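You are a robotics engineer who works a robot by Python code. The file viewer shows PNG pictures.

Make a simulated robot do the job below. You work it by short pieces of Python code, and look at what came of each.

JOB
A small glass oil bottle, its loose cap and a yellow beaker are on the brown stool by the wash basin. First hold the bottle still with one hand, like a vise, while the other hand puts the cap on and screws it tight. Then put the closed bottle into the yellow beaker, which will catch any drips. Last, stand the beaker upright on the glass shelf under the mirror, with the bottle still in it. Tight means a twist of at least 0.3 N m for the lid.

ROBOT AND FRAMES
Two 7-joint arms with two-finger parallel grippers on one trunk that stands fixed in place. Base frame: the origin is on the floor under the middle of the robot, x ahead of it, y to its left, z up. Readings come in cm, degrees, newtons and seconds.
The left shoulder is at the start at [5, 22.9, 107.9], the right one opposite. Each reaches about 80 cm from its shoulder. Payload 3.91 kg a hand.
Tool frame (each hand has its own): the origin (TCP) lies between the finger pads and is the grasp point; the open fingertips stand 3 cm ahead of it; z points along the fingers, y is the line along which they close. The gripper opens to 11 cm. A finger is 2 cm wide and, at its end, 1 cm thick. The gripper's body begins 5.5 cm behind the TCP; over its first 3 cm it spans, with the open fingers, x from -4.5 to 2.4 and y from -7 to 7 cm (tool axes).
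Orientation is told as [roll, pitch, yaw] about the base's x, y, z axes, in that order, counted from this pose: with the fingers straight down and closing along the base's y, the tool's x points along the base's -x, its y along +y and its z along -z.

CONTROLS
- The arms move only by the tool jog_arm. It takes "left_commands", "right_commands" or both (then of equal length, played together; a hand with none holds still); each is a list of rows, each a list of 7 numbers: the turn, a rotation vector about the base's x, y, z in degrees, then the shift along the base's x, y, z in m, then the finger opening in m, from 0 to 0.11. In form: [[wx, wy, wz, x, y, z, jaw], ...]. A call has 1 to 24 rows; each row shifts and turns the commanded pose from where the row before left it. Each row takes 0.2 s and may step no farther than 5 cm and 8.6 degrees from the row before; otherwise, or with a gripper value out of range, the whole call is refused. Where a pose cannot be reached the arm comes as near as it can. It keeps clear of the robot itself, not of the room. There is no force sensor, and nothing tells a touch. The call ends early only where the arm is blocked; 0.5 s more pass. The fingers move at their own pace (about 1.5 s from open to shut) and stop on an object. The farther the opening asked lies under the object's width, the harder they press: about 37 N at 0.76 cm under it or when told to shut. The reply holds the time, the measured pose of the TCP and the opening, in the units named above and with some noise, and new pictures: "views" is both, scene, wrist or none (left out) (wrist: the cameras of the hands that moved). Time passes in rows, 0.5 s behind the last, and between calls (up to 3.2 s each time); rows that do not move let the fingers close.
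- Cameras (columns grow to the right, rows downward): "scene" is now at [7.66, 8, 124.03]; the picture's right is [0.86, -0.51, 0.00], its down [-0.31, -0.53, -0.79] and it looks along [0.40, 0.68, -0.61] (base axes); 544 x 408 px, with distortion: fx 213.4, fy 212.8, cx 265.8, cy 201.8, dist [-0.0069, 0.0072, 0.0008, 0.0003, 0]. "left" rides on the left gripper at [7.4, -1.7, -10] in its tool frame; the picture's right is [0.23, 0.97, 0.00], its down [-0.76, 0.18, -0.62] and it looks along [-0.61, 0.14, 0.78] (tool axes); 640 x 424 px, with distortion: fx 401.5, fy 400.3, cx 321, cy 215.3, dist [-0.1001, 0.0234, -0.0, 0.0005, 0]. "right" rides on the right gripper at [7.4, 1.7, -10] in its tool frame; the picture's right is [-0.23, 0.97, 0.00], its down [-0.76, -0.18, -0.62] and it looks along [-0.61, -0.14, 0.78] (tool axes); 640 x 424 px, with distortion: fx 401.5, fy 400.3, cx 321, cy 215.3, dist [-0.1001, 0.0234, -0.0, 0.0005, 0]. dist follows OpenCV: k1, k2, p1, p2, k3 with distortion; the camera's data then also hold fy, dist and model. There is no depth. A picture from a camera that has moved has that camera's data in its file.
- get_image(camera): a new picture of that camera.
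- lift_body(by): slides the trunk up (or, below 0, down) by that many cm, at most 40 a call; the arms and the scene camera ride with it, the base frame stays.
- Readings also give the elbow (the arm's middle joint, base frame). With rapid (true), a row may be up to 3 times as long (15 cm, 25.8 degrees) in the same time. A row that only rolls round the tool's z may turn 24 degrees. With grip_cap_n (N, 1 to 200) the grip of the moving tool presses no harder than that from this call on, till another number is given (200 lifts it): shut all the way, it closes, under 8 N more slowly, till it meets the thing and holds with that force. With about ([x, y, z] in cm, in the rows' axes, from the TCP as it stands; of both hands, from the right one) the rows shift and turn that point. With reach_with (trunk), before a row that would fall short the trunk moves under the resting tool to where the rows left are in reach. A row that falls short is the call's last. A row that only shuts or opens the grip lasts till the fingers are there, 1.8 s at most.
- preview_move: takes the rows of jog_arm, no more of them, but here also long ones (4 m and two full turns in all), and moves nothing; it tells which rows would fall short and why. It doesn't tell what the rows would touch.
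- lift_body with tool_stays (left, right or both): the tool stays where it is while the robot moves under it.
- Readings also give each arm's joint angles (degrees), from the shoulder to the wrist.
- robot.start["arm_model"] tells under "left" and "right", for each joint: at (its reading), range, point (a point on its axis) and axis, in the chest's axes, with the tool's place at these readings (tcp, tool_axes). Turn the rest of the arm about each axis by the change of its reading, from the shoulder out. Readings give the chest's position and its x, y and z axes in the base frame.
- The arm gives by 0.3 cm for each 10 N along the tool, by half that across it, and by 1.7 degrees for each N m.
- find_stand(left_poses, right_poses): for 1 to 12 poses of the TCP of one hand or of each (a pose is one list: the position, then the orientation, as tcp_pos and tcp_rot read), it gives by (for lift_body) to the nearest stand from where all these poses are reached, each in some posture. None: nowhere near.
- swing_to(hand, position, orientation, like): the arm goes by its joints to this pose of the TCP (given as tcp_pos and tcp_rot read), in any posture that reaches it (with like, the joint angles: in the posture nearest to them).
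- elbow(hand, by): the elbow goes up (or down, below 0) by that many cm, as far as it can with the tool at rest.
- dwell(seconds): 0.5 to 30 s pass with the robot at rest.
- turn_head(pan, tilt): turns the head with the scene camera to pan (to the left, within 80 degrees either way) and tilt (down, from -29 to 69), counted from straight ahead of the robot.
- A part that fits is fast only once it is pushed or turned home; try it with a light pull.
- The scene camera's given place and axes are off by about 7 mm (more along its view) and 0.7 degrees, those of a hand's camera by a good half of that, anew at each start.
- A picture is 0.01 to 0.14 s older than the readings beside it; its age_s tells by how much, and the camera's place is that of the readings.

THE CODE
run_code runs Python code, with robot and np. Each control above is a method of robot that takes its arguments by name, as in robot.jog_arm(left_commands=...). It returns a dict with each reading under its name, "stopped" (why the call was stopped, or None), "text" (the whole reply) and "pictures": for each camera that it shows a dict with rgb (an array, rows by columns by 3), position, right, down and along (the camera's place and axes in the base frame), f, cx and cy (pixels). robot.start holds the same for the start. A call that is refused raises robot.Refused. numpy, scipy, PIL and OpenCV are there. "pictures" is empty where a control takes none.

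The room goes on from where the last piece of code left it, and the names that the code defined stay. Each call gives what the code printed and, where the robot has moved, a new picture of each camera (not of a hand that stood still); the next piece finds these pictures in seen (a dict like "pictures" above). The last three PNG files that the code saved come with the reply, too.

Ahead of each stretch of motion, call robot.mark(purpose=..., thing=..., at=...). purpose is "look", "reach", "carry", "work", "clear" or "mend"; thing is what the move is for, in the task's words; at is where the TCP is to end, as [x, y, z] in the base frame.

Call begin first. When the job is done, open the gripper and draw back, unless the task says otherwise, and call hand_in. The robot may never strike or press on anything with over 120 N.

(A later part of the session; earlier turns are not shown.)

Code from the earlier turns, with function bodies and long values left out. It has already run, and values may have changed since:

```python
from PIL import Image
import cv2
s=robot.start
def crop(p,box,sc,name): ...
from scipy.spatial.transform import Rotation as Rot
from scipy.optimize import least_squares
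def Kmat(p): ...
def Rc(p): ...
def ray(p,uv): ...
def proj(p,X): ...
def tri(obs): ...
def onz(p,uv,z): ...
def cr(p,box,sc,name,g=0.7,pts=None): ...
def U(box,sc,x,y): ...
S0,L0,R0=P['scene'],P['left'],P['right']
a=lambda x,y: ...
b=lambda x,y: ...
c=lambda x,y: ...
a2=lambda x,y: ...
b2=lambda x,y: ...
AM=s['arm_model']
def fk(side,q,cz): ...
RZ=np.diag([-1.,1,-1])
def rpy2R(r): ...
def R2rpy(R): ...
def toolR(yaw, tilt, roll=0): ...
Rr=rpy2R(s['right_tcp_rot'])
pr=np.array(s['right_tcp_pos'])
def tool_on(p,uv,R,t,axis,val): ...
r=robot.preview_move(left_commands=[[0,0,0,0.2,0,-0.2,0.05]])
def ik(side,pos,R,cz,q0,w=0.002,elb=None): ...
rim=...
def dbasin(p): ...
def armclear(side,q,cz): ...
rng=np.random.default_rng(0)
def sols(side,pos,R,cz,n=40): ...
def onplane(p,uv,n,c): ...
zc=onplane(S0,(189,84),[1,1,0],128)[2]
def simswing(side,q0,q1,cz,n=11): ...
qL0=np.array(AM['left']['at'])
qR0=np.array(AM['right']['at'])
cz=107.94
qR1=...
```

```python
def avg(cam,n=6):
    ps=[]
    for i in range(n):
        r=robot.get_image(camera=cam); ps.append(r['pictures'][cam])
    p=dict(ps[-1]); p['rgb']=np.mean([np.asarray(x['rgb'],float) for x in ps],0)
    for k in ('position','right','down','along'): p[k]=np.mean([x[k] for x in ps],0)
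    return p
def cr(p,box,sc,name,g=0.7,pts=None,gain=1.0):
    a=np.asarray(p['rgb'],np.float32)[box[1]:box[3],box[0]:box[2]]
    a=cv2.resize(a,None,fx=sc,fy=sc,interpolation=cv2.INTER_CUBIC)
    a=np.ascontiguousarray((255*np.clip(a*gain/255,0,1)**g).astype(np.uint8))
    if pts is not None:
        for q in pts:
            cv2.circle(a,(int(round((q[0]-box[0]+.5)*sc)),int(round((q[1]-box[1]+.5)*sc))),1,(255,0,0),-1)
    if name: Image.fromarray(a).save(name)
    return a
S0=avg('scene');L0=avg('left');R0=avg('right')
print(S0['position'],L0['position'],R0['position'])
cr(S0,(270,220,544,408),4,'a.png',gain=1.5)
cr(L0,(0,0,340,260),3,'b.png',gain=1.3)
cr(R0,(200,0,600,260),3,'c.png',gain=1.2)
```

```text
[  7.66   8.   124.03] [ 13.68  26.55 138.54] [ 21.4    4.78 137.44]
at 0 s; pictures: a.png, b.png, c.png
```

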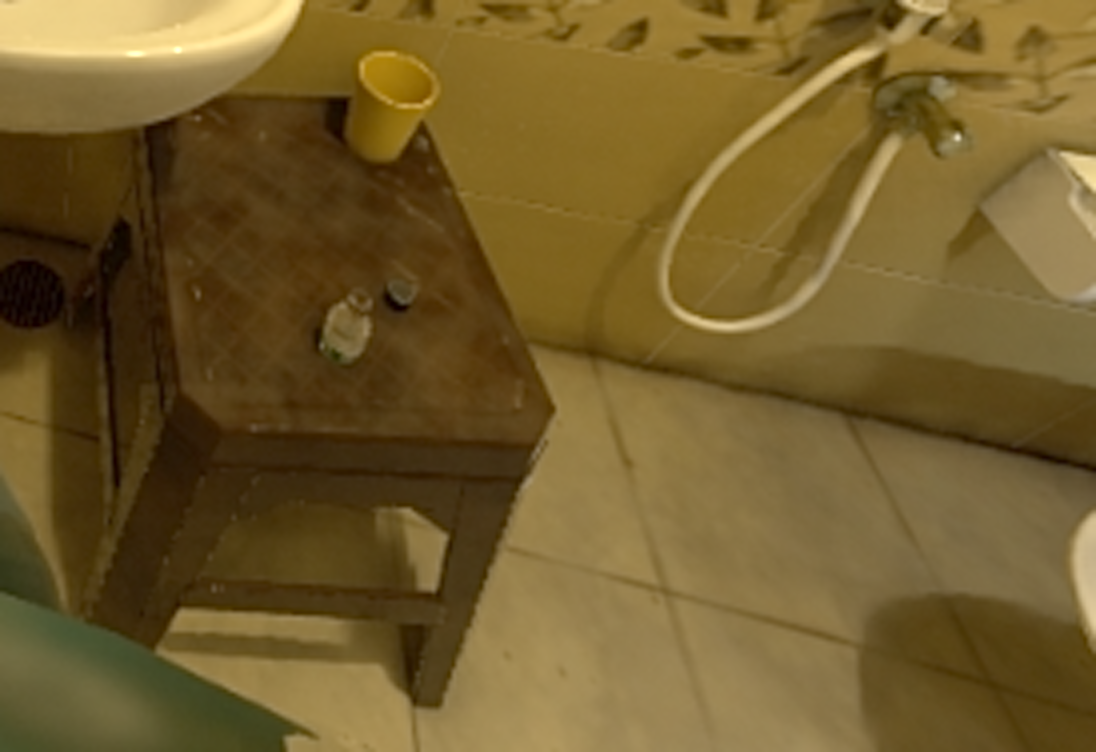

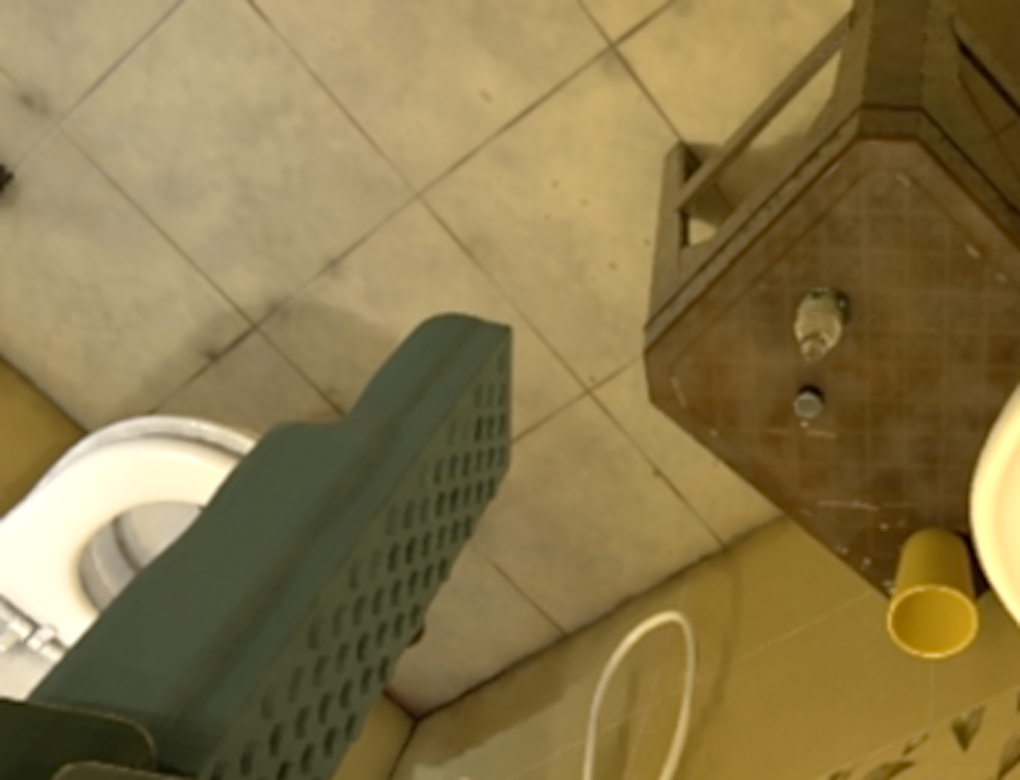

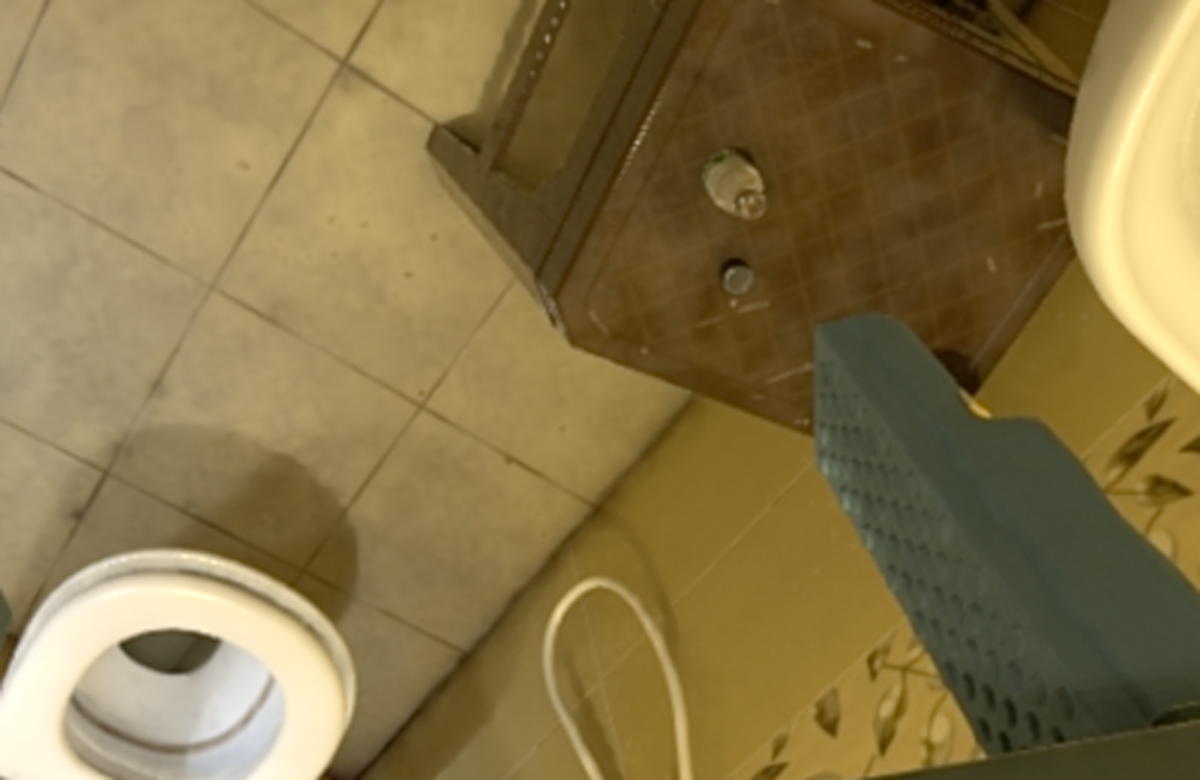

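```python
for p,n in ((S0,'scene'),(L0,'left'),(R0,'right')): p['cam']=n
sa=lambda x,y:U((270,220),4,x,y); lb=lambda x,y:U((0,0),3,x,y); rc=lambda x,y:U((200,0),3,x,y)
OBS={} # name -> (kind, [(pic,uv)])
OBS['F1']=('floor',[(S0,sa(665,591)),(L0,lb(590,390)),(R0,rc(421,406))])
OBS['F2']=('floor',[(S0,sa(629,462)),(L0,lb(658,471)),(R0,rc(510,459))])
OBS['F3']=('floor',[(S0,sa(562,672)),(L0,lb(613,266)),(R0,rc(408,274))])
OBS['F4']=('floor',[(L0,lb(420,195)),(R0,rc(213,287))])
OBS['F5']=('floor',[(L0,lb(612,46)),(R0,rc(343,63))])
OBS['F6']=('floor',[(L0,lb(257,326)),(R0,rc(106,472))])
OBS['F7']=('floor',[(S0,sa(983,681)),(R0,rc(301,572))])
OBS['F8']=('floor',[(S0,sa(851,417)),(L0,lb(567,633)),(R0,rc(465,652))])
OBS['F9']=('floor',[(L0,lb(487,95)),(R0,rc(243,165))])
OBS['T1']=('top',[(S0,sa(197,293)),(L0,lb(972,250)),(R0,rc(864,44))])
OBS['T2']=('top',[(L0,lb(1001,277)),(R0,rc(901,59))])
OBS['T3']=('top',[(L0,lb(714,433)),(R0,rc(645,351))])
OBS['T4']=('top',[(L0,lb(805,423)),(R0,rc(734,303))])
OBS['A']=('top',[(S0,sa(554,410)),(L0,lb(651,400)),(R0,rc(571,345))])
OBS['cap']=('free',[(S0,a(450,463)),(L0,b(347,523)),(R0,c(329,464))])
OBS['mouth']=('free',[(S0,a(399,475)),(L0,b(354,431)),(R0,c(351,342))])
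OBS['rim']=('free',[(S0,a(448,199)),(L0,b(555,886))])
OBS['drain']=('free',[(S0,a2(369,860)),(L0,b2(442,410))])
OBS['bb']=('free',[(S0,a2(655,690)),(L0,b2(228,843))])
OBS['bil']=('free',[(S0,a2(187,703)),(L0,b2(885,427))])
CORR={k:np.zeros(6) for k in ('scene','left','right')}
def fix(p,C=None):
    C=CORR if C is None else C
    x=C[p['cam']];R=Rc(p);q=dict(p)
    q['position']=np.array(p['position'])+R@x[:3];R2=R@Rot.from_rotvec(np.radians(x[3:])).as_matrix()
    q['right'],q['down'],q['along']=R2.T;return q
TOOLOBS=[] # (pic, uv, R, t, point in tool)
def ba(verbose=True):
    global CORR,PTS,ZTOP
    names=list(OBS);X0=[]
    for n in names:
        X0.append(tri([(fix(p),uv) for p,uv in OBS[n][1]])[0])
    x0=np.concatenate([CORR['scene'],CORR['left'],CORR['right'],[49.]]+X0)
    def f(x,ret=False):
        C={'scene':x[:6],'left':x[6:12],'right':x[12:18]};e=[];d={};cache={}
        e+=list(C['scene']/[.5,.5,.8,.5,.5,.5])+list(C['left']/[.25,.25,.35,.3,.3,.3])+list(C['right']/[.25,.25,.35,.3,.3,.3])
        def fx(p):
            if id(p) not in cache: cache[id(p)]=fix(p,C)
            return cache[id(p)]
        for i,n in enumerate(names):
            X=x[19+3*i:22+3*i];k,ob=OBS[n];d[n]=[]
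            for p,uv in ob:
                r=proj(fx(p),X)[0]-uv;sg=np.hypot(0.5,0.06*p['f']/np.linalg.norm(X-p['position']));e+=list(r/sg);d[n].append(np.round(r,1))
            if k=='floor':e.append(X[2]/0.1)
            if k=='top':e.append((X[2]-x[18])/0.05)
        for j,(p,uv,R,t,pt,sg) in enumerate(TOOLOBS):
            r=proj(fx(p),t+R@np.array(pt))[0]-uv;e+=list(r/sg);d['tool%d'%j]=np.round(r,1)
        return d if ret else np.array(e)
    r=least_squares(f,x0,loss='soft_l1');x=r.x
    CORR={'scene':x[:6],'left':x[6:12],'right':x[12:18]};ZTOP=x[18]
    PTS={n:x[19+3*i:22+3*i] for i,n in enumerate(names)}
    d=f(x,True)
    if verbose:
        print(CORR,'ztop',ZTOP)
        for n in d: print(n,PTS.get(n,''),*d[n])
ba()
for q in [(651,400),(644,357),(860,138),(915,138),(890,597)]: print('stool',onz(fix(L0),lb(*q),ZTOP))
for q in [(222,97),(345,98),(177,120),(424,122)]: print('stoolS',onz(fix(S0),sa(*q),ZTOP))
cr(L0,(120,90,200,170),8,'a.png',gain=1.5);cr(L0,(435,160,515,240),8,'b.png',gain=1.5)
im=np.hstack([cr(L0,(120,90,200,170),8,None,gain=1.8),cr(L0,(435,160,515,240),8,None,gain=1.8)]);Image.fromarray(im).save('a.png')
im=np.hstack([cr(R0,(140,155,220,235),8,None,gain=1.8),cr(R0,(455,90,535,170),8,None,gain=1.8)]);Image.fromarray(im).save('b.png')
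im=np.hstack([cr(S0,(345,280,385,320),12,None,gain=2),cr(L0,(253,90,293,130),12,None,gain=1.5),cr(R0,(425,40,465,80),12,None,gain=1.5)]);Image.fromarray(im).save('c.png')
```

```text
{'scene': array([ 0.64, -0.15, -0.15,  0.08, -0.65,  0.66]), 'left': array([ 0.08, -0.04,  0.13, -0.14, -0.06, -0.03]), 'right': array([-0.06, -0.03, -0.15,  0.05, -0.05, -0.03])} ztop 48.430760736209734
F1 [91.42 -4.18 -0.  ] [-0.   0.1] [-0.1  0. ] [0.1 0. ]
F2 [101.54   5.45   0.01] [-0.2  0.3] [0.2 0.2] [-0.2  0.1]
F3 [74.11 -2.31 -0.  ] [-0.2 -0.2] [-0.1 -0.3] [-0.2  0.2]
F4 [ 70.24 -25.15   0.  ] [0.1 0.1] [-0.1 -0.1]
F5 [49.22 -4.1  -0.  ] [-0.   0.1] [-0.  -0.1]
F6 [ 91.3  -46.45   0.  ] [ 0. -0.] [-0.  0.]
F7 [112.67 -25.07  -0.  ] [0.4 0. ] [ 1.2 -0.3]
F8 [132.2  -6.    0. ] [-1.1  0. ] [-0.3 -0. ] [-0.1  0.4]
F9 [ 57.23 -17.53  -0.  ] [-0.2  0.1] [ 0.1 -0.2]
T1 [45.74 34.69 48.43] [ 0.2 -0.4] [0.  0.1] [-0.2 -0.3]
T2 [47.32 37.35 48.43] [-0.1  0.1] [ 0.1 -0.1]
T3 [65.91 17.27 48.43] [ 0.5 -0.1] [-0.3  0.2]
T4 [63.31 24.57 48.43] [ 0.2 -0.1] [-0.1  0.1]
A [64.05 11.64 48.43] [-0.  -0.2] [-0.2 -0. ] [ 0.  -0.1]
cap [60.42 24.56 50.46] [0.1 0.2] [-0. -0.] [0.2 0. ]
mouth [52.61 24.32 56.58] [0.2 0.1] [ 0.1 -0.2] [0.2 0.1]
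rim [73.9  38.03 58.32] [ 0.2 -0.1] [ 0.1 -0.1]
drain [42.81 63.22 67.2 ] [ 0.3 -0.1] [ 0.1 -0.1]
bb [71.43 56.15 81.64] [-0.1  0. ] [-0.1  0.1]
bil [32.59 83.57 78.6 ] [-0.4  0.1] [-0.1  0.1]
stool [64.04 11.68 48.43]
stool [60.26 10.82 48.43]
stool [39.35 24.82 48.43]
stool [38.46 28.71 48.43]
stool [79.49 34.93 48.43]
stoolS [64.15 51.27 48.43]
stoolS [76.04 43.86 48.43]
stoolS [57.51 51.35 48.43]
stoolS [80.74 36.92 48.43]
at 0 s; pictures: a.png, b.png, c.png
```

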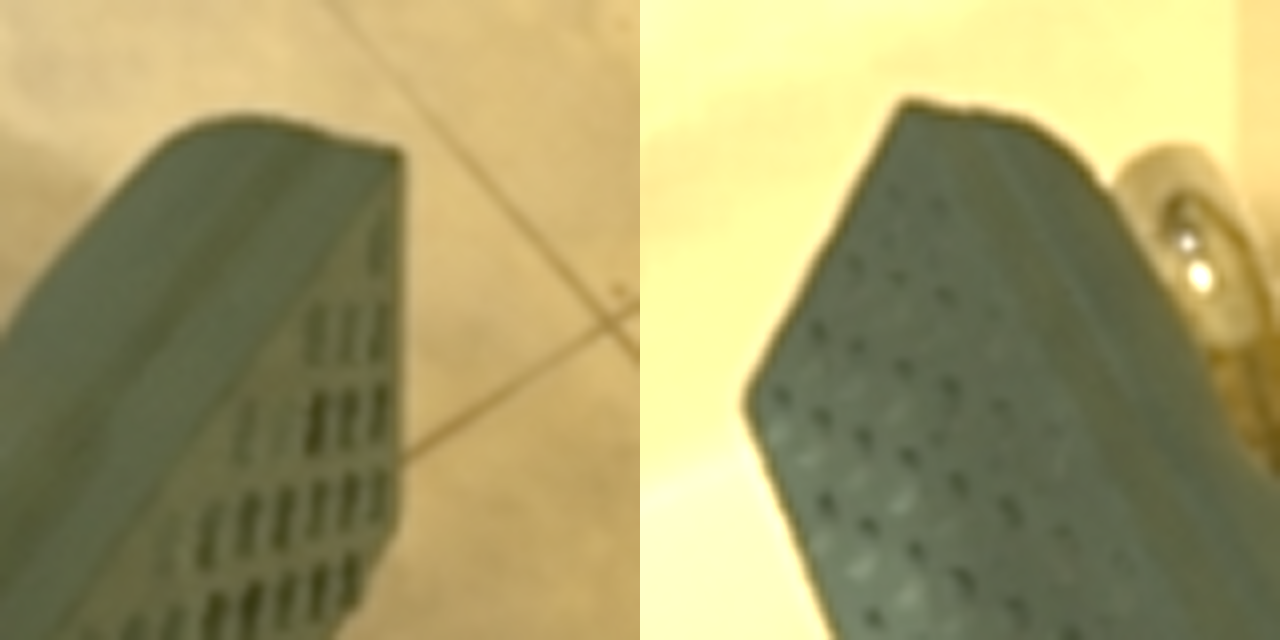

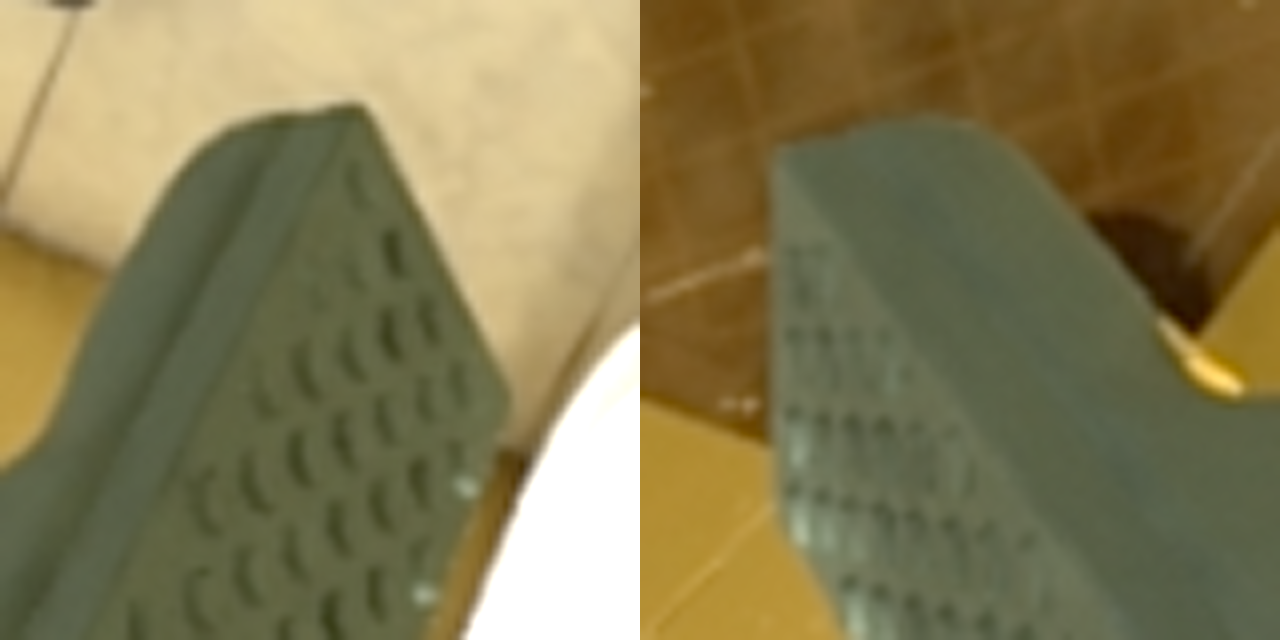

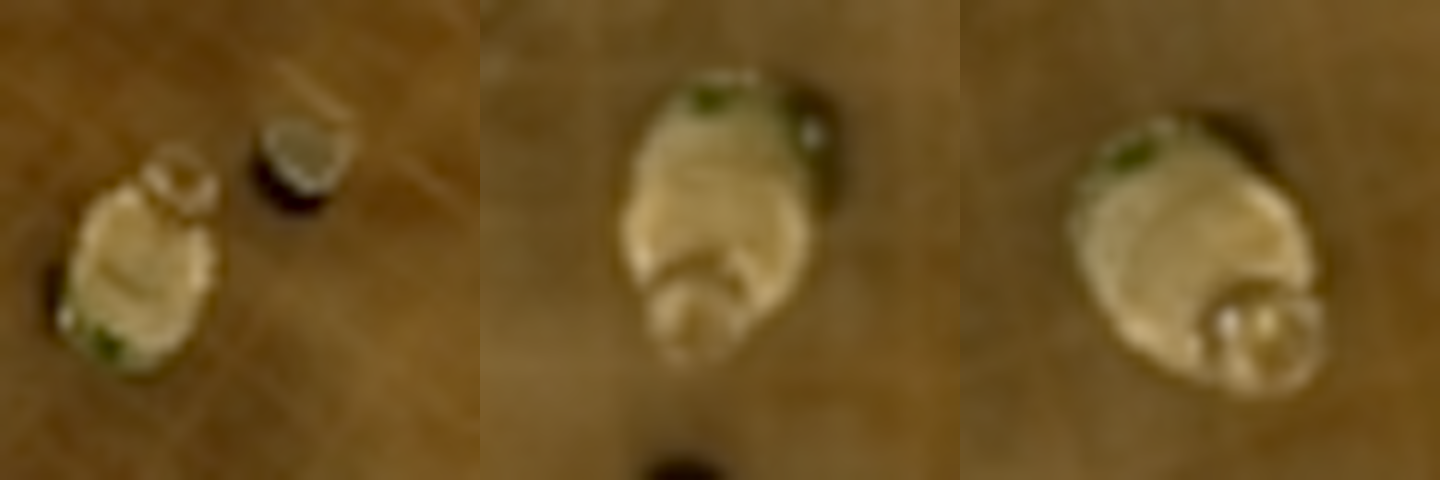

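```python
def toolpose_from_pic(p):
    sgn=-1 if p['cam']=='left' else 1
    return None
RL=rpy2R(s['left_tcp_rot']);tL=np.array(s['left_tcp_pos']);RR=rpy2R(s['right_tcp_rot']);tR=np.array(s['right_tcp_pos'])
print(RL.T@(L0['position']-tL),RL.T@Rc(L0));print(RR.T@(R0['position']-tR),RR.T@Rc(R0))
# nominal mount, for exact tool pose from a picture
def mount(side):
    sg=-1 if side=='left' else 1
    al=np.array([-7.4,-1.7*sg,9.5]);al=(RL.T@Rc(L0))[:,2]*[1,-sg,1]
    al=al/np.linalg.norm(al);ri=np.cross(al,[0,0,1.]);ri/=np.linalg.norm(ri)
    if ri[1]<0: ri=-ri
    return np.array([7.4,1.7*sg,-10.]),np.array([ri,np.cross(al,ri),al]).T
print(mount('left'),mount('right'))
def tpose(p):
    c_,M=mount(p['cam']);R=Rc(p)@M.T;return R,np.array(p['position'])-R@c_
print(tpose(L0)[1],tL,tpose(R0)[1],tR)
best=None
for hw in (0.75,0.85,0.95):
    TOOLOBS.clear()
    for p,ob in ((L0,[((170.1,108.5),[hw,-5.5,3]),((169.5,156),[-hw,-5.5,3]),((467.6,172.0),[hw,5.5,3]),((447.6,210),[-hw,5.5,3])]),
             (R0,[((471.4,108.3),[hw,5.5,3]),((472.3,156),[-hw,5.5,3]),((184.5,167.4),[hw,-5.5,3]),((203.5,205.5),[-hw,-5.5,3])])):
        R,t=tpose(p)
        for uv,pt in ob: TOOLOBS.append((p,np.array(uv),R,t,pt,1.5))
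    ba(False);print(hw,CORR,ZTOP,[np.round(proj(fix(p),t+R@np.array(pt))[0]-uv,1) for p,uv,R,t,pt,_ in TOOLOBS])
```

```text
[ 7.4  -1.6  -9.89] [[ 0.23 -0.76 -0.61]
 [ 0.97  0.18  0.14]
 [-0.   -0.63  0.78]]
[  7.22   1.77 -10.04] [[-0.23 -0.76 -0.61]
 [ 0.97 -0.18 -0.14]
 [-0.   -0.62  0.78]]
(array([  7.4,  -1.7, -10. ]), array([[ 0.23, -0.76, -0.61],
       [ 0.97,  0.18,  0.14],
       [-0.  , -0.63,  0.78]])) (array([  7.4,   1.7, -10. ]), array([[-0.23, -0.76, -0.61],
       [ 0.97, -0.18, -0.14],
       [ 0.  , -0.63,  0.78]]))
[ 21.05  28.25 128.51] [ 21.05  28.15 128.62] [ 28.78   3.11 127.42] [ 28.6    3.03 127.38]
0.75 {'scene': array([ 0.59, -0.17, -0.22, -0.03, -0.65,  0.67]), 'left': array([ 0.  , -0.22,  0.16, -0.1 , -0.11, -0.06]), 'right': array([-0.12, -0.05, -0.34,  0.09, -0.11, -0.1 ])} 48.704396178250136 [array([-0.3,  3.4]), array([ 0. , -6.8]), array([-1.4,  1.5]), array([ 2.3, -6. ]), array([0.6, 4.3]), array([ 0.1, -7.3]), array([0.6, 4.3]), array([-3.1, -4.1])]
0.85 {'scene': array([ 0.56, -0.16, -0.24, -0.05, -0.66,  0.66]), 'left': array([ 0.01, -0.27,  0.14, -0.1 , -0.11, -0.08]), 'right': array([-0.13, -0.07, -0.38,  0.1 , -0.11, -0.13])} 48.71685431911009 [array([-0.3,  2.5]), array([-0., -3.]), array([-0.6,  1. ]), array([ 0.9, -2.6]), array([0.6, 2.5]), array([ 0.1, -4.4]), array([0.3, 2.6]), array([-1.5, -1.9])]
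0.95 {'scene': array([ 0.54, -0.16, -0.26, -0.07, -0.67,  0.61]), 'left': array([ 0.02, -0.29,  0.12, -0.11, -0.11, -0.14]), 'right': array([-0.14, -0.08, -0.42,  0.07, -0.1 , -0.19])} 48.73242765895681 [array([-0.1,  0.4]), array([ 0.1, -0.2]), array([ 0.2, -0.5]), array([-0.4, -0.1]), array([0.4, 0.6]), array([-0.1, -1.7]), array([-0.3,  0.6]), array([-0.1,  0. ])]
at 0 s; pictures: none, as the robot has not moved
```

```python
ba()
def circ(c,r,n=40,R=np.eye(3)):
    t=np.linspace(0,2*np.pi,n,endpoint=False);return np.array(c)+(np.c_[r*np.cos(t),r*np.sin(t),0*t])@R.T
def over(p,pts,sc=10,m=6,gain=1.5,size=None):
    uv=proj(fix(p),pts);c_=(uv.min(0)+uv.max(0))/2;h=int((uv.max(0)-uv.min(0)).max()/2+m)
    if size: sc=max(1,size//(2*h))
    H,W=p['rgb'].shape[:2]
    box=[int(c_[0])-h,int(c_[1])-h,int(c_[0])+h,int(c_[1])+h];box=[max(box[0],0),max(box[1],0),min(box[2],W),min(box[3],H)]
    print('box',box,'sc',sc)
    return cr(p,box,sc,None,gain=gain,pts=uv)
def row(ims,name):
    H=max(i.shape[0] for i in ims);Image.fromarray(np.hstack([np.pad(i,((0,H-i.shape[0]),(0,4),(0,0))) for i in ims])).save(name)
B=PTS['rim'];pts=np.vstack([circ(B,3.7),circ([B[0],B[1],ZTOP],2.75)])
row([over(p,pts,size=600) for p in (S0,L0)],'a.png')
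M=PTS['mouth'];C=PTS['cap']
pts=np.vstack([circ(M,0.95,16),circ([M[0],M[1],ZTOP],1.8,24),circ([M[0],M[1],ZTOP+5.3],1.8,24),circ(C,1.15,16),circ([C[0],C[1],ZTOP],1.15,16)])
row([over(p,pts,size=520,m=3) for p in (S0,L0,R0)],'b.png')
```

```text
{'scene': array([ 0.54, -0.16, -0.26, -0.07, -0.67,  0.61]), 'left': array([ 0.02, -0.29,  0.12, -0.11, -0.11, -0.14]), 'right': array([-0.14, -0.08, -0.42,  0.07, -0.1 , -0.19])} ztop 48.732428222559584
F1 [91.17 -4.43  0.  ] [-0.   0.1] [-0.  0.] [0.1 0. ]
F2 [101.27   5.21   0.01] [-0.3  0.3] [0.3 0.2] [-0.3  0.1]
F3 [73.87 -2.58 -0.  ] [-0.2 -0.2] [-0.1 -0.3] [-0.1  0.3]
F4 [ 70.03 -25.45   0.  ] [0.  0.1] [-0.1 -0.1]
F5 [48.97 -4.41 -0.  ] [-0. -0.] [0. 0.]
F6 [ 91.16 -46.75  -0.  ] [-0.  0.] [ 0. -0.]
F7 [112.49 -25.31  -0.  ] [0.4 0. ] [ 1.2 -0.4]
F8 [131.93  -6.2    0.  ] [-1.1  0. ] [-0.3  0. ] [-0.2  0.3]
F9 [ 57.   -17.84  -0.  ] [-0.2  0.1] [ 0.2 -0.1]
T1 [45.35 34.41 48.73] [ 0.1 -0.4] [0.1 0.1] [-0.2 -0.2]
T2 [46.92 37.06 48.73] [-0.  0.] [ 0. -0.]
T3 [65.48 17.08 48.74] [ 0.4 -0.1] [-0.3  0.1]
T4 [62.87 24.35 48.73] [0.2 0. ] [-0.1  0. ]
A [63.64 11.47 48.73] [ 0.  -0.2] [-0.3  0.1] [ 0.1 -0.2]
cap [60.02 24.35 50.72] [0.1 0.2] [-0.  0.] [ 0.2 -0. ]
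mouth [52.22 24.12 56.84] [0.2 0.1] [ 0.1 -0.2] [0.2 0. ]
rim [73.38 37.77 58.55] [ 0.2 -0.1] [ 0.1 -0.1]
drain [42.39 62.78 67.42] [ 0.3 -0.1] [ 0.1 -0.1]
bb [70.87 55.82 81.77] [-0.2  0.1] [-0.1  0.1]
bil [32.21 82.98 78.75] [-0.4  0.1] [-0.1  0.1]
tool0  -0.1 0.4
tool1  0.1 -0.2
tool2  0.2 -0.5
tool3  -0.4 -0.1
tool4  0.4 0.6
tool5  -0.1 -1.7
tool6  -0.3 0.6
tool7  -0.1 0.0
box [348, 227, 386, 265] sc 15
box [283, 169, 337, 223] sc 11
box [345, 285, 375, 315] sc 17
box [247, 90, 297, 140] sc 10
box [416, 45, 470, 99] sc 9
at 0 s; pictures: a.png, b.png
```

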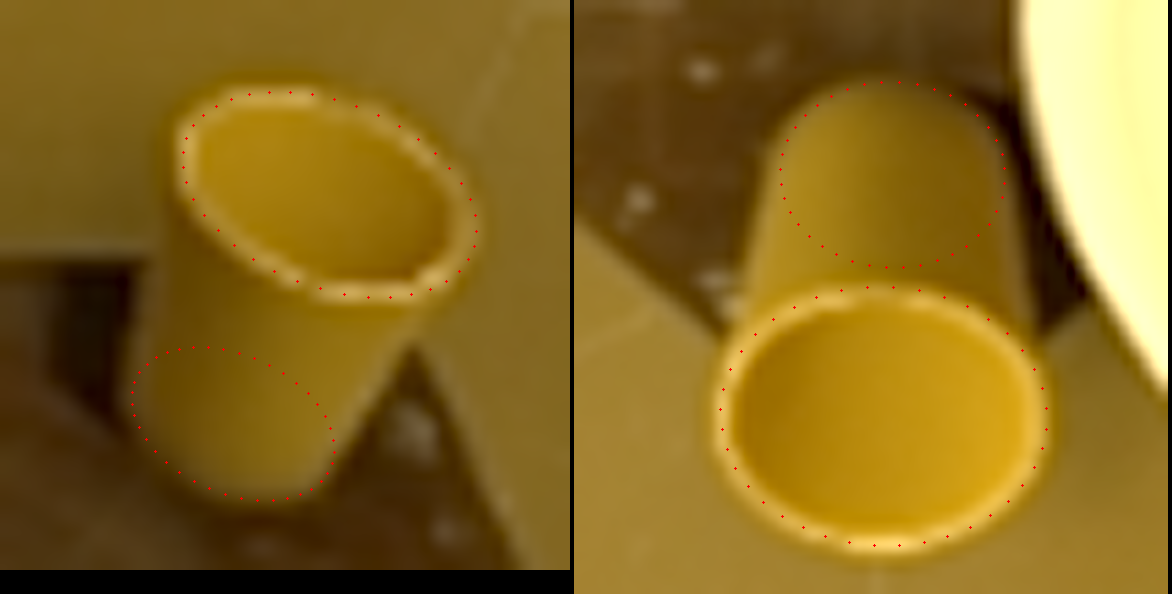

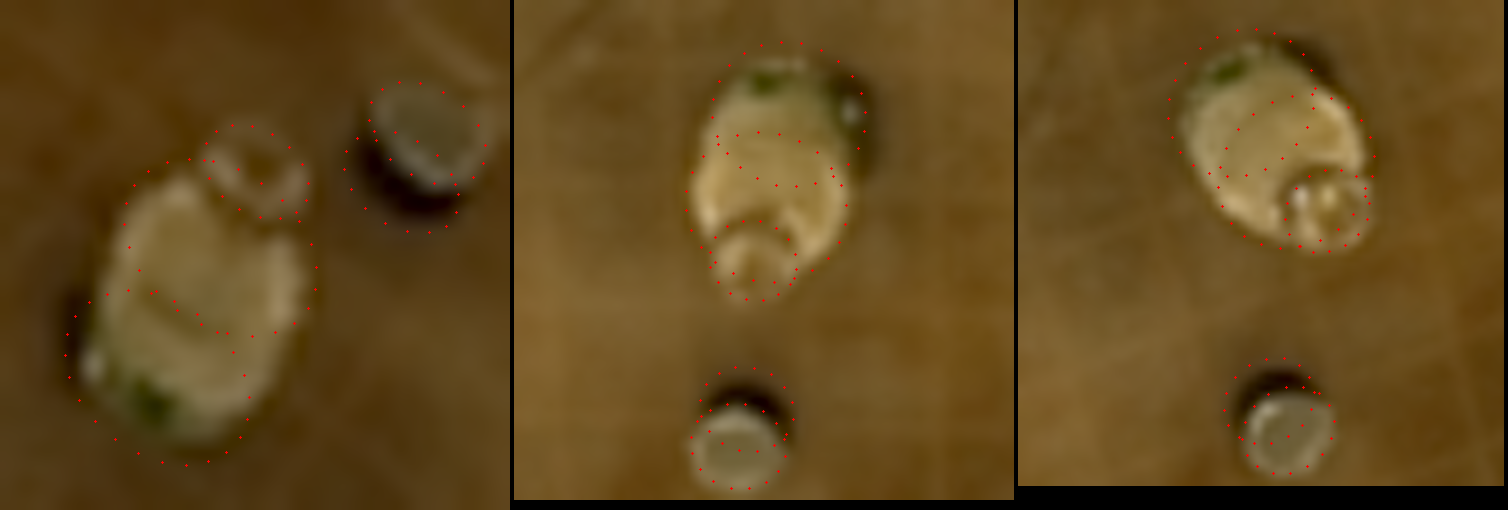

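```python
LIM=np.array(AM['left']['range'])
def family(side,pos,R,cz,q0,j3s):
    lo,hi=np.array(AM[side]['range']).T;q=np.array(q0,float);out=[]
    for j3 in j3s:
        def f(x):
            p,Rq,pts,_=fk(side,x,cz);return np.r_[p-pos,Rot.from_matrix(Rq@R.T).as_rotvec()*30,0.3*(x[2]-j3)]
        r=least_squares(f,q);q=r.x
        ok=np.all(q>=lo)&np.all(q<=hi)
        print('   ',np.round(q),'e',round(np.linalg.norm(r.fun),2),'elb',fk(side,q,cz)[2][3],'clr',round(armclear(side,q,cz),1),'' if ok else 'LIM')
Bk=PTS['rim'].copy()
for t,h,cz in ((35,35,79),(40,42,80)):
    R=toolR(h,t,180);cc=np.array([Bk[0]+.7*np.cos(np.radians(h)),Bk[1]+.7*np.sin(np.radians(h)),56.9]);pos=cc-2.3*R[:,2]
    print('release',t,h,cz,pos);family('left',pos,R,cz,[70,10,-30,30,-130,60,40],[-60,-40,-20,0,20,40,70,100])
for cz in (86,92):
    print('bottle',cz);family('left',np.array([52.2,24.1,58.5]),toolR(180,0,0),cz,[50,20,-40,70,-130,100,30],[-60,-40,-20,0,20,40])
R=toolR(45,65,180);print('shelf');family('left',np.array([55,64,111.]),R,104,[70,20,-30,60,-130,40,40],[-60,-40,-20,0,20,40])
```

```text
release 35 35 79 [72.87 37.42 58.78]
    [  78.   22.  -60.   32. -142.   67.   46.] e 0.0 elb [33.93 32.86 73.63] clr 2.6 
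    [  73.   19.  -40.   32. -158.   70.   41.] e 0.0 elb [33.98 31.54 71.88] clr 3.4 
    [  70.   14.  -20.   32. -176.   71.   35.] e 0.0 elb [34.15 29.64 70.62] clr 4.6 LIM
    [  69.    8.   -0.   32. -193.   71.   29.] e 0.0 elb [34.42 27.37 70.09] clr 6.0 LIM
    [  70.    3.   20.   32. -212.   69.   23.] e 0.0 elb [34.78 25.03 70.4 ] clr 7.1 LIM
    [  73.   -2.   40.   32. -230.   65.   18.] e 0.0 elb [35.15 22.98 71.52] clr 8.0 LIM
    [  80.   -7.   70.   32. -257.   57.   14.] e 0.0 elb [35.65 20.99 74.32] clr 9.0 LIM
    [  88.   -8.  100.   32. -286.   49.   14.] e 0.0 elb [35.96 20.69 77.7 ] clr 9.1 LIM
release 40 42 80 [72.8  37.25 58.66]
    [  75.   21.  -60.   35. -151.   68.   58.] e 0.0 elb [33.83 32.33 73.29] clr 3.7 
    [  70.   17.  -40.   35. -167.   70.   52.] e 0.0 elb [33.76 30.87 71.38] clr 4.6 LIM
    [  67.   12.  -20.   35. -184.   70.   45.] e 0.0 elb [33.83 28.78 70.02] clr 5.9 LIM
    [  66.    6.   -0.   35. -202.   69.   39.] e 0.0 elb [34.02 26.28 69.45] clr 7.5 LIM
    [  67.    0.   20.   35. -220.   66.   33.] e 0.0 elb [34.34 23.72 69.81] clr 8.7 LIM
    [  70.   -5.   40.   35. -237.   61.   29.] e 0.0 elb [34.71 21.48 71.04] clr 9.8 LIM
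    [  78.  -10.   70.   35. -264.   53.   25.] e 0.0 elb [35.29 19.35 74.06] clr 10.6 LIM
    [  86.  -11.  100.   35. -294.   44.   27.] e 0.0 elb [35.74 19.03 77.68] clr 10.8 LIM
bottle 86
    [  61.   39.  -60.   84. -114.   97.   38.] e 0.0 elb [27.49 40.96 74.45] clr 2.0 
    [  49.   31.  -40.   84. -128.  108.   31.] e 0.0 elb [26.67 37.81 69.47] clr 4.2 
    [  41.   19.  -20.   84. -149.  118.   19.] e 0.0 elb [26.02 32.11 65.06] clr 7.7 LIM
    [  39.    2.   -0.   84. -178.  123.   -0.] e 0.0 elb [25.86 23.94 63.  ] clr 10.7 LIM
    [  41.  -15.   20.   84. -208.  119.  -20.] e 0.0 elb [26.37 15.61 64.66] clr 11.6 LIM
    [  49.  -28.   40.   84. -230.  109.  -33.] e 0.0 elb [27.29  9.61 68.93] clr 11.6 LIM
bottle 92
    [  55.   37.  -60.   80. -119.   91.   35.] e 0.0 elb [26.69 40.01 77.78] clr 2.9 
    [  44.   29.  -40.   80. -133.  101.   28.] e 0.0 elb [25.34 36.9  73.15] clr 5.3 
    [  37.   17.  -20.   80. -153.  109.   17.] e 0.0 elb [24.26 31.46 69.18] clr 8.4 
    [  34.    2.    0.   80. -178.  114.   -0.] e 0.0 elb [23.9  23.88 67.36] clr 10.8 LIM
    [  37.  -14.   20.   80. -204.  110.  -18.] e 0.0 elb [24.54 16.17 68.8 ] clr 11.6 LIM
    [  44.  -26.   40.   80. -225.  102.  -30.] e 0.0 elb [25.85 10.47 72.62] clr 11.6 LIM
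shelf
    [  89.   72.  -60.   78. -143.   72.   45.] e 0.0 elb [ 16.29  51.83 104.88] clr 23.2 
    [  76.   68.  -40.   78. -149.   75.   39.] e 0.0 elb [ 17.77  51.18 102.42] clr 20.6 
    [  66.   61.  -20.   78. -158.   79.   31.] e 0.0 elb [20.24 49.56 99.3 ] clr 17.4 
    [  62.   48.    0.   78. -172.   82.   18.] e 0.0 elb [24.44 45.78 96.02] clr 14.1 LIM
    [  66.   30.   20.   78. -192.   82.   -0.] e 0.0 elb [29.91 39.15 95.02] clr 13.2 LIM
    [  76.   14.   40.   78. -211.   75.  -19.] e 0.0 elb [34.22 31.79 98.33] clr 17.4 LIM
at 0 s; pictures: none, as the robot has not moved
```

```python
from scipy.optimize import minimize
cz=107.94
def ikj3(side,pos,R,cz,q0,j3):
    def f(x):
        p,Rq,pts,_=fk(side,x,cz);return np.r_[p-pos,Rot.from_matrix(Rq@R.T).as_rotvec()*30,0.3*(x[2]-j3)]
    return least_squares(f,np.array(q0,float)).x
qLh=ikj3('left',np.array([60,24,80.]),toolR(176,0,0),cz,[55,-10,30,50,-30,-100,160],30);print(qLh)
def path(side,qs,cz,n=9):
    out=[]
    for q0,q1 in zip(qs[:-1],qs[1:]):
        out.append([fk(side,q0+(q1-q0)*t,cz) for t in np.linspace(0,1,n)])
    return out
def cost(qv):
    c=0
    for seg in path('left',[qL0,qv,qLh],cz):
        ps=np.array([x[0] for x in seg]);u=ps[-1]-ps[0];Ln=np.linalg.norm(u);u/=Ln
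        v=ps-ps[0];dev=np.linalg.norm(v-np.outer(np.clip(v@u,0,Ln),u),axis=1).max()
        c+=np.linalg.norm(np.diff(ps,axis=0),axis=1).sum()+3*max(dev-13,0)
        c+=0.3*np.linalg.norm(np.diff([x[2][5] for x in seg],axis=0),axis=1).sum()
        c+=sum(max(0,13-min(dbasin(x[0]),dbasin(x[2][3]),dbasin((x[2][3]+x[2][5])/2))) for x in seg)
        c+=sum(max(0,10-x[0][1])*0.3+max(0,30-x[0][0])*0.1 for x in seg)
    c+=0.05*np.abs(qv-qL0).max()+0.05*np.abs(qv-qLh).max()
    return c
best=None
for q0 in ([40,60,-20,100,-30,0,0],[60,50,-40,95,-40,-20,0],[30,80,-10,110,0,30,0]):
    r=minimize(cost,np.array(q0,float),method='Powell',bounds=[(l+8,h-8) for l,h in LIM],options={'maxfev':1500,'xtol':1,'ftol':1e-3})
    print(r.x,r.fun)
    if best is None or r.fun<best.fun:best=r
qLv=best.x.copy();qLv[6]=0
simswing('left',qL0,qLv,cz,7);simswing('left',qLv,qLh,cz,9)
M=PTS['mouth'];Rv=toolR(56,82,180);pre=np.array([M[0],M[1],ZTOP+3.2])-11*Rv[:,2]+[0,0,2+16]
qRh=ikj3('right',pre,Rv,cz,[55,0,-100,70,-70,-20,-40],-100);print(pre,qRh);simswing('right',qR0,qRh,cz,9)
```

```text
[  57.15  -13.38   30.     56.05  -33.17 -104.87  159.52]
[ 57.85  68.84 -40.85  90.89  32.13  -5.32 -33.23] 159.28566319580003
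[ 54.35  72.33 -44.35  94.71  39.01  -2.93 -35.38] 158.5701868530789
[ 14.67 -12.1    7.15 131.85 -12.11  -8.74   5.18] 125.97592614896331
   0.0 tcp [ 21.08  28.21 128.54] z [-0.  0. -1.] elb [ -2.84  39.29 133.14] dev 0.0 clr 40.6
   0.2 tcp [ 27.44  29.   123.9 ] z [ 0.13 -0.56 -0.82] elb [  1.17  49.35 123.79] dev 1.3 clr 40.4
   0.3 tcp [ 32.48  27.53 121.9 ] z [ 0.17 -0.93 -0.32] elb [  5.94  53.8  111.05] dev 0.8 clr 31.5
   0.5 tcp [ 36.41  26.76 121.89] z [ 0.19 -0.94  0.29] elb [10.39 51.7  97.6 ] dev 2.0 clr 18.2
   0.7 tcp [ 39.83  27.66 121.64] z [ 0.28 -0.6   0.75] elb [13.6  43.49 86.33] dev 2.9 clr 11.6
   0.8 tcp [ 43.04  28.88 119.37] z [ 0.45 -0.12  0.89] elb [15.04 30.92 79.66] dev 2.5 clr 14.8
   1.0 tcp [ 45.63  28.12 115.26] z [0.67 0.25 0.7 ] elb [14.62 16.65 79.07] dev 0.0 clr 22.5
   0.0 tcp [ 45.63  28.12 115.26] z [0.67 0.25 0.7 ] elb [14.62 16.65 79.07] dev 0.0 clr 22.5
   0.1 tcp [ 53.05  29.83 110.08] z [0.83 0.3  0.46] elb [17.23 16.66 80.07] dev 5.5 clr 20.7
   0.2 tcp [ 58.82  31.3  104.15] z [0.92 0.33 0.19] elb [19.74 16.67 81.31] dev 9.4 clr 19.3
   0.4 tcp [62.79 32.17 97.95] z [ 0.93  0.35 -0.11] elb [22.12 16.68 82.78] dev 11.4 clr 18.2
   0.5 tcp [64.98 32.16 92.02] z [ 0.86  0.32 -0.39] elb [24.36 16.69 84.45] dev 11.6 clr 15.6
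   0.6 tcp [65.54 31.2  86.86] z [ 0.72  0.27 -0.65] elb [26.42 16.7  86.31] dev 10.2 clr 13.9
   0.8 tcp [64.68 29.36 82.93] z [ 0.51  0.18 -0.84] elb [28.31 16.7  88.36] dev 7.5 clr 13.5
   0.9 tcp [62.72 26.85 80.59] z [ 0.27  0.09 -0.96] elb [30.   16.7  90.56] dev 4.0 clr 14.1
   1.0 tcp [60. 24. 80.] z [ 0.  0. -1.] elb [31.47 16.7  92.91] dev 0.0 clr 15.5
[46.13 15.08 71.46] [  48.8    10.13 -100.     75.05  -72.81  -25.55  -49.34]
   0.0 tcp [ 28.69   2.92 127.52] z [ 0.  0. -1.] elb [ 24.19 -23.26 132.37] dev 0.0 clr 62.2
   0.1 tcp [ 35.27   7.69 121.77] z [-0.08  0.26 -0.96] elb [ 28.74 -23.64 127.96] dev 5.6 clr 54.5
   0.2 tcp [ 41.21  11.79 115.46] z [-0.11  0.49 -0.86] elb [ 32.3  -24.03 122.72] dev 10.1 clr 46.7
   0.4 tcp [ 46.24  14.97 108.53] z [-0.08  0.68 -0.73] elb [ 34.72 -24.41 116.87] dev 13.2 clr 39.1
   0.5 tcp [ 49.98  17.07 101.01] z [-0.    0.81 -0.59] elb [ 35.89 -24.81 110.65] dev 14.5 clr 32.2
   0.6 tcp [52.05 18.06 93.15] z [ 0.12  0.89 -0.45] elb [ 35.77 -25.2  104.32] dev 13.9 clr 26.5
   0.8 tcp [52.17 18.   85.29] z [ 0.26  0.91 -0.33] elb [ 34.36 -25.6   98.16] dev 11.1 clr 23.4
   0.9 tcp [50.19 16.97 77.91] z [ 0.41  0.89 -0.22] elb [ 31.74 -26.01  92.42] dev 6.4 clr 23.3
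   1.0 tcp [46.13 15.08 71.46] z [ 0.55  0.82 -0.14] elb [ 28.   -26.42  87.35] dev 0.0 clr 24.8
at 0 s; pictures: none, as the robot has not moved
```

```python
def cost2(qv):
    qv=np.r_[qv,0];c=cost(qv)
    for seg in path('left',[qL0,qv,qLh],cz):
        zs=np.array([x[1][:,2] for x in seg]);c+=12*np.linalg.norm(np.diff(zs,axis=0),axis=1).sum()
    return c
res=[]
for q0 in ([15,-12,7,130,-12,-9],[25,10,-10,110,-30,-20],[35,20,-20,100,-60,10]):
    r=minimize(cost2,np.array(q0,float),method='Nelder-Mead',bounds=[(l+6,h-6) for l,h in LIM[:6]],options={'maxfev':700,'xatol':1,'fatol':.1,'initial_simplex':np.array(q0,float)+np.vstack([np.zeros(6),15*np.eye(6)*[1,1,1,-1,1,1]])})
    print(r.x,r.fun);res.append(r)
qLv2=np.r_[min(res,key=lambda r:r.fun).x,0]
simswing('left',qL0,qLv2,cz,9);simswing('left',qLv2,qLh,cz,9)
```

```text
[  2.1  -16.96  -5.57 137.86 -17.8  -43.05] 186.1630137435693
[  2.04 -16.84  -3.41 136.21 -14.71 -38.65] 186.4093489708997
[  2.94 -16.93  -7.94 136.97 -23.31 -47.33] 186.71311353043072
   0.0 tcp [ 21.08  28.21 128.54] z [-0.  0. -1.] elb [ -2.84  39.29 133.14] dev 0.0 clr 40.6
   0.1 tcp [ 27.86  29.04 123.72] z [ 0.13 -0.46 -0.88] elb [  0.69  47.52 126.38] dev 2.9 clr 40.6
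   0.2 tcp [ 33.59  27.87 120.32] z [ 0.21 -0.81 -0.54] elb [  4.31  52.59 117.06] dev 4.1 clr 37.1
   0.4 tcp [ 38.31  26.47 118.3 ] z [ 0.3  -0.95 -0.08] elb [  7.41  53.83 106.36] dev 5.5 clr 26.7
   0.5 tcp [ 42.21  25.85 116.7 ] z [ 0.42 -0.84  0.35] elb [ 9.55 51.09 95.71] dev 7.1 clr 17.1
   0.6 tcp [ 45.35  25.92 114.34] z [ 0.58 -0.54  0.61] elb [10.53 44.72 86.52] dev 8.0 clr 12.7
   0.8 tcp [ 47.51  25.73 110.62] z [ 0.75 -0.19  0.63] elb [10.39 35.53 80.07] dev 7.3 clr 14.6
   0.9 tcp [ 48.33  24.1  105.99] z [0.9  0.07 0.43] elb [ 9.43 24.72 77.24] dev 4.7 clr 20.5
   1.0 tcp [ 47.52  20.41 101.8 ] z [0.98 0.14 0.1 ] elb [ 8.08 13.67 78.44] dev 0.0 clr 24.8
   0.0 tcp [ 47.52  20.41 101.8 ] z [0.98 0.14 0.1 ] elb [ 8.08 13.67 78.44] dev 0.0 clr 24.8
   0.1 tcp [52.35 21.73 96.88] z [ 0.98  0.18 -0.1 ] elb [11.62 14.05 78.91] dev 1.8 clr 21.0
   0.2 tcp [56.11 23.47 92.26] z [ 0.93  0.22 -0.3 ] elb [15.08 14.43 79.8 ] dev 3.0 clr 17.9
   0.4 tcp [58.79 25.2  88.12] z [ 0.83  0.25 -0.49] elb [18.4  14.82 81.1 ] dev 3.7 clr 15.4
   0.5 tcp [60.46 26.52 84.62] z [ 0.7   0.25 -0.66] elb [21.55 15.2  82.8 ] dev 4.1 clr 14.0
   0.6 tcp [61.26 27.14 81.91] z [ 0.55  0.22 -0.81] elb [24.47 15.58 84.86] dev 3.8 clr 13.3
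   0.8 tcp [61.35 26.91 80.15] z [ 0.37  0.17 -0.91] elb [27.12 15.96 87.26] dev 3.2 clr 13.3
   0.9 tcp [60.89 25.82 79.48] z [ 0.19  0.09 -0.98] elb [29.47 16.33 89.96] dev 2.1 clr 14.1
   1.0 tcp [60. 24. 80.] z [ 0.  0. -1.] elb [31.47 16.7  92.91] dev 0.0 clr 15.5
at 0 s; pictures: none, as the robot has not moved
```

```python
qLv=np.array([19,-6,2,124,-20,-38,10.])
simswing('left',qL0,qLv,cz,9);simswing('left',qLv,qLh,cz,9)
def show(r):
    global last
    last=r
    print('t',r.get('t'),'stopped',r['stopped'])
    for k in r:
        if k not in('text','pictures','stopped','t','chest axes'): print('  ',k,r[k])
def swing(side,q,cz):
    p,R,_,_=fk(side,q,cz)
    return robot.swing_to(hand=side,position=[float(x) for x in p],orientation=[float(x) for x in R2rpy(R)],like=[float(x) for x in q])
robot.mark(purpose='reach',thing='oil bottle',at=[46.1,15.1,71.5])
r=swing('right',qRh,cz);show(r)
```

```text
0.0 tcp [ 21.08  28.21 128.54] z [-0.  0. -1.] elb [ -2.84  39.29 133.14] dev 0.0 clr 40.6
   0.1 tcp [ 27.25  29.19 125.69] z [ 0.19 -0.44 -0.88] elb [ -0.22  47.05 126.78] dev 1.6 clr 40.6
   0.2 tcp [ 32.85  29.06 124.53] z [ 0.31 -0.78 -0.54] elb [  3.1   52.11 118.35] dev 3.3 clr 38.3
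   0.4 tcp [ 37.79  29.33 124.46] z [ 0.39 -0.92 -0.08] elb [  6.74  53.91 108.8 ] dev 5.9 clr 29.2
   0.5 tcp [ 42.26  30.61 124.14] z [ 0.46 -0.81  0.36] elb [10.29 52.24 99.2 ] dev 8.5 clr 19.5
   0.6 tcp [ 46.4   32.38 122.26] z [ 0.55 -0.52  0.66] elb [13.36 47.29 90.61] dev 9.9 clr 12.4
   0.8 tcp [ 50.13  33.24 118.25] z [ 0.68 -0.15  0.72] elb [15.62 39.62 84.  ] dev 9.5 clr 11.1
   0.9 tcp [ 53.03  31.67 112.61] z [0.82 0.13 0.56] elb [16.85 30.07 80.13] dev 6.3 clr 14.5
   1.0 tcp [ 54.43  26.76 106.85] z [0.94 0.24 0.25] elb [16.93 19.73 79.43] dev 0.0 clr 20.9
   0.0 tcp [ 54.43  26.76 106.85] z [0.94 0.24 0.25] elb [16.93 19.73 79.43] dev 0.0 clr 20.9
   0.1 tcp [ 58.4   29.3  102.24] z [0.95 0.31 0.04] elb [19.24 19.36 80.56] dev 4.3 clr 19.6
   0.2 tcp [61.23 31.3  97.5 ] z [ 0.91  0.36 -0.19] elb [21.43 18.98 81.87] dev 7.3 clr 18.5
   0.4 tcp [62.98 32.46 92.88] z [ 0.83  0.37 -0.41] elb [23.5  18.6  83.35] dev 9.1 clr 15.8
   0.5 tcp [63.78 32.61 88.62] z [ 0.72  0.35 -0.61] elb [25.42 18.23 85.  ] dev 9.5 clr 13.7
   0.6 tcp [63.76 31.7  85.  ] z [ 0.57  0.28 -0.77] elb [27.19 17.85 86.79] dev 8.6 clr 12.6
   0.8 tcp [63.04 29.82 82.24] z [ 0.39  0.2  -0.9 ] elb [28.79 17.47 88.72] dev 6.6 clr 12.6
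   0.9 tcp [61.75 27.17 80.54] z [ 0.2   0.1  -0.97] elb [30.23 17.09 90.76] dev 3.6 clr 13.6
   1.0 tcp [60. 24. 80.] z [ 0.  0. -1.] elb [31.47 16.7  92.91] dev 0.0 clr 15.5
t 3.8 stopped None
   left_tcp_pos [21.04, 28.14, 128.63]
   left_tcp_rot [0.0, 0.2, 0.0]
   left_finger_gap 11.0
   left_joint angles [21.3, 146.6, 23.3, 98.0, -21.2, 115.2, -153.5]
   left_elbow [-2.92, 38.85, 133.09]
   right_tcp_pos [46.24, 15.15, 71.62]
   right_tcp_rot [1.0, 82.0, -122.6]
   right_finger_gap 11.01
   right_joint angles [47.2, 10.5, -97.3, 75.1, -74.3, -23.6, -50.3]
   right_elbow [27.56, -26.69, 86.63]
   trunk travel left (down, up) [-29.9, 20.4]
   chest position [0.05, 0.03, 107.96]
   head pan, tilt [59.4, 37.7]
at 4 s; pictures: scene, right
```

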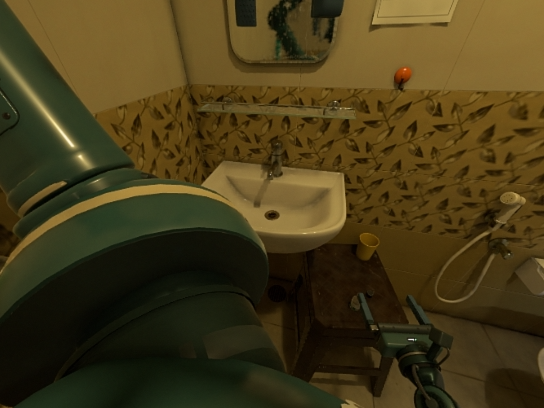

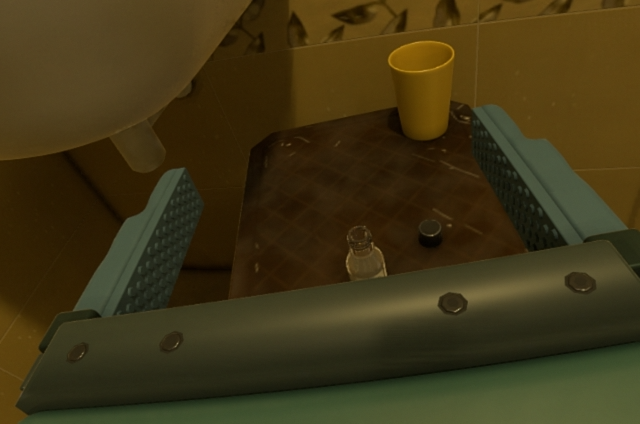

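```python
def grab(cam,n=4):
    p=avg(cam,n);p['cam']=cam;return p
R1=grab('right');S1=grab('scene')
cr(S1,(335,275,475,408),7,'a.png',gain=1.6)
cr(R1,(230,20,500,300),4,'b.png',gain=1.6)
robot.mark(purpose='reach',thing='cap',at=[60,24,80])
r=swing('left',qLv,cz);show(r)
if r['stopped'] is None and np.abs(np.array(r['left_joint angles'])-qLv).max()<20:
    r=swing('left',qLh,cz);show(r)
```

```text
Traceback (most recent call last):
  File "code15", line 8, in <module>
    r=swing('left',qLv,cz);show(r)
  File "code14", line 12, in swing
    return robot.swing_to(hand=side,position=[float(x) for x in p],orientation=[float(x) for x in R2rpy(R)],like=[float(x) for x in q])
           ~~~~~~~~~~~~~~^^^^^^^^^^^^^^^^^^^^^^^^^^^^^^^^^^^^^^^^^^^^^^^^^^^^^^^^^^^^^^^^^^^^^^^^^^^^^^^^^^^^^^^^^^^^^^^^^^^^^^^^^^^^^^
Refused: it found no way there; nothing moved
at 4 s; pictures: scene, a.png, b.png
```

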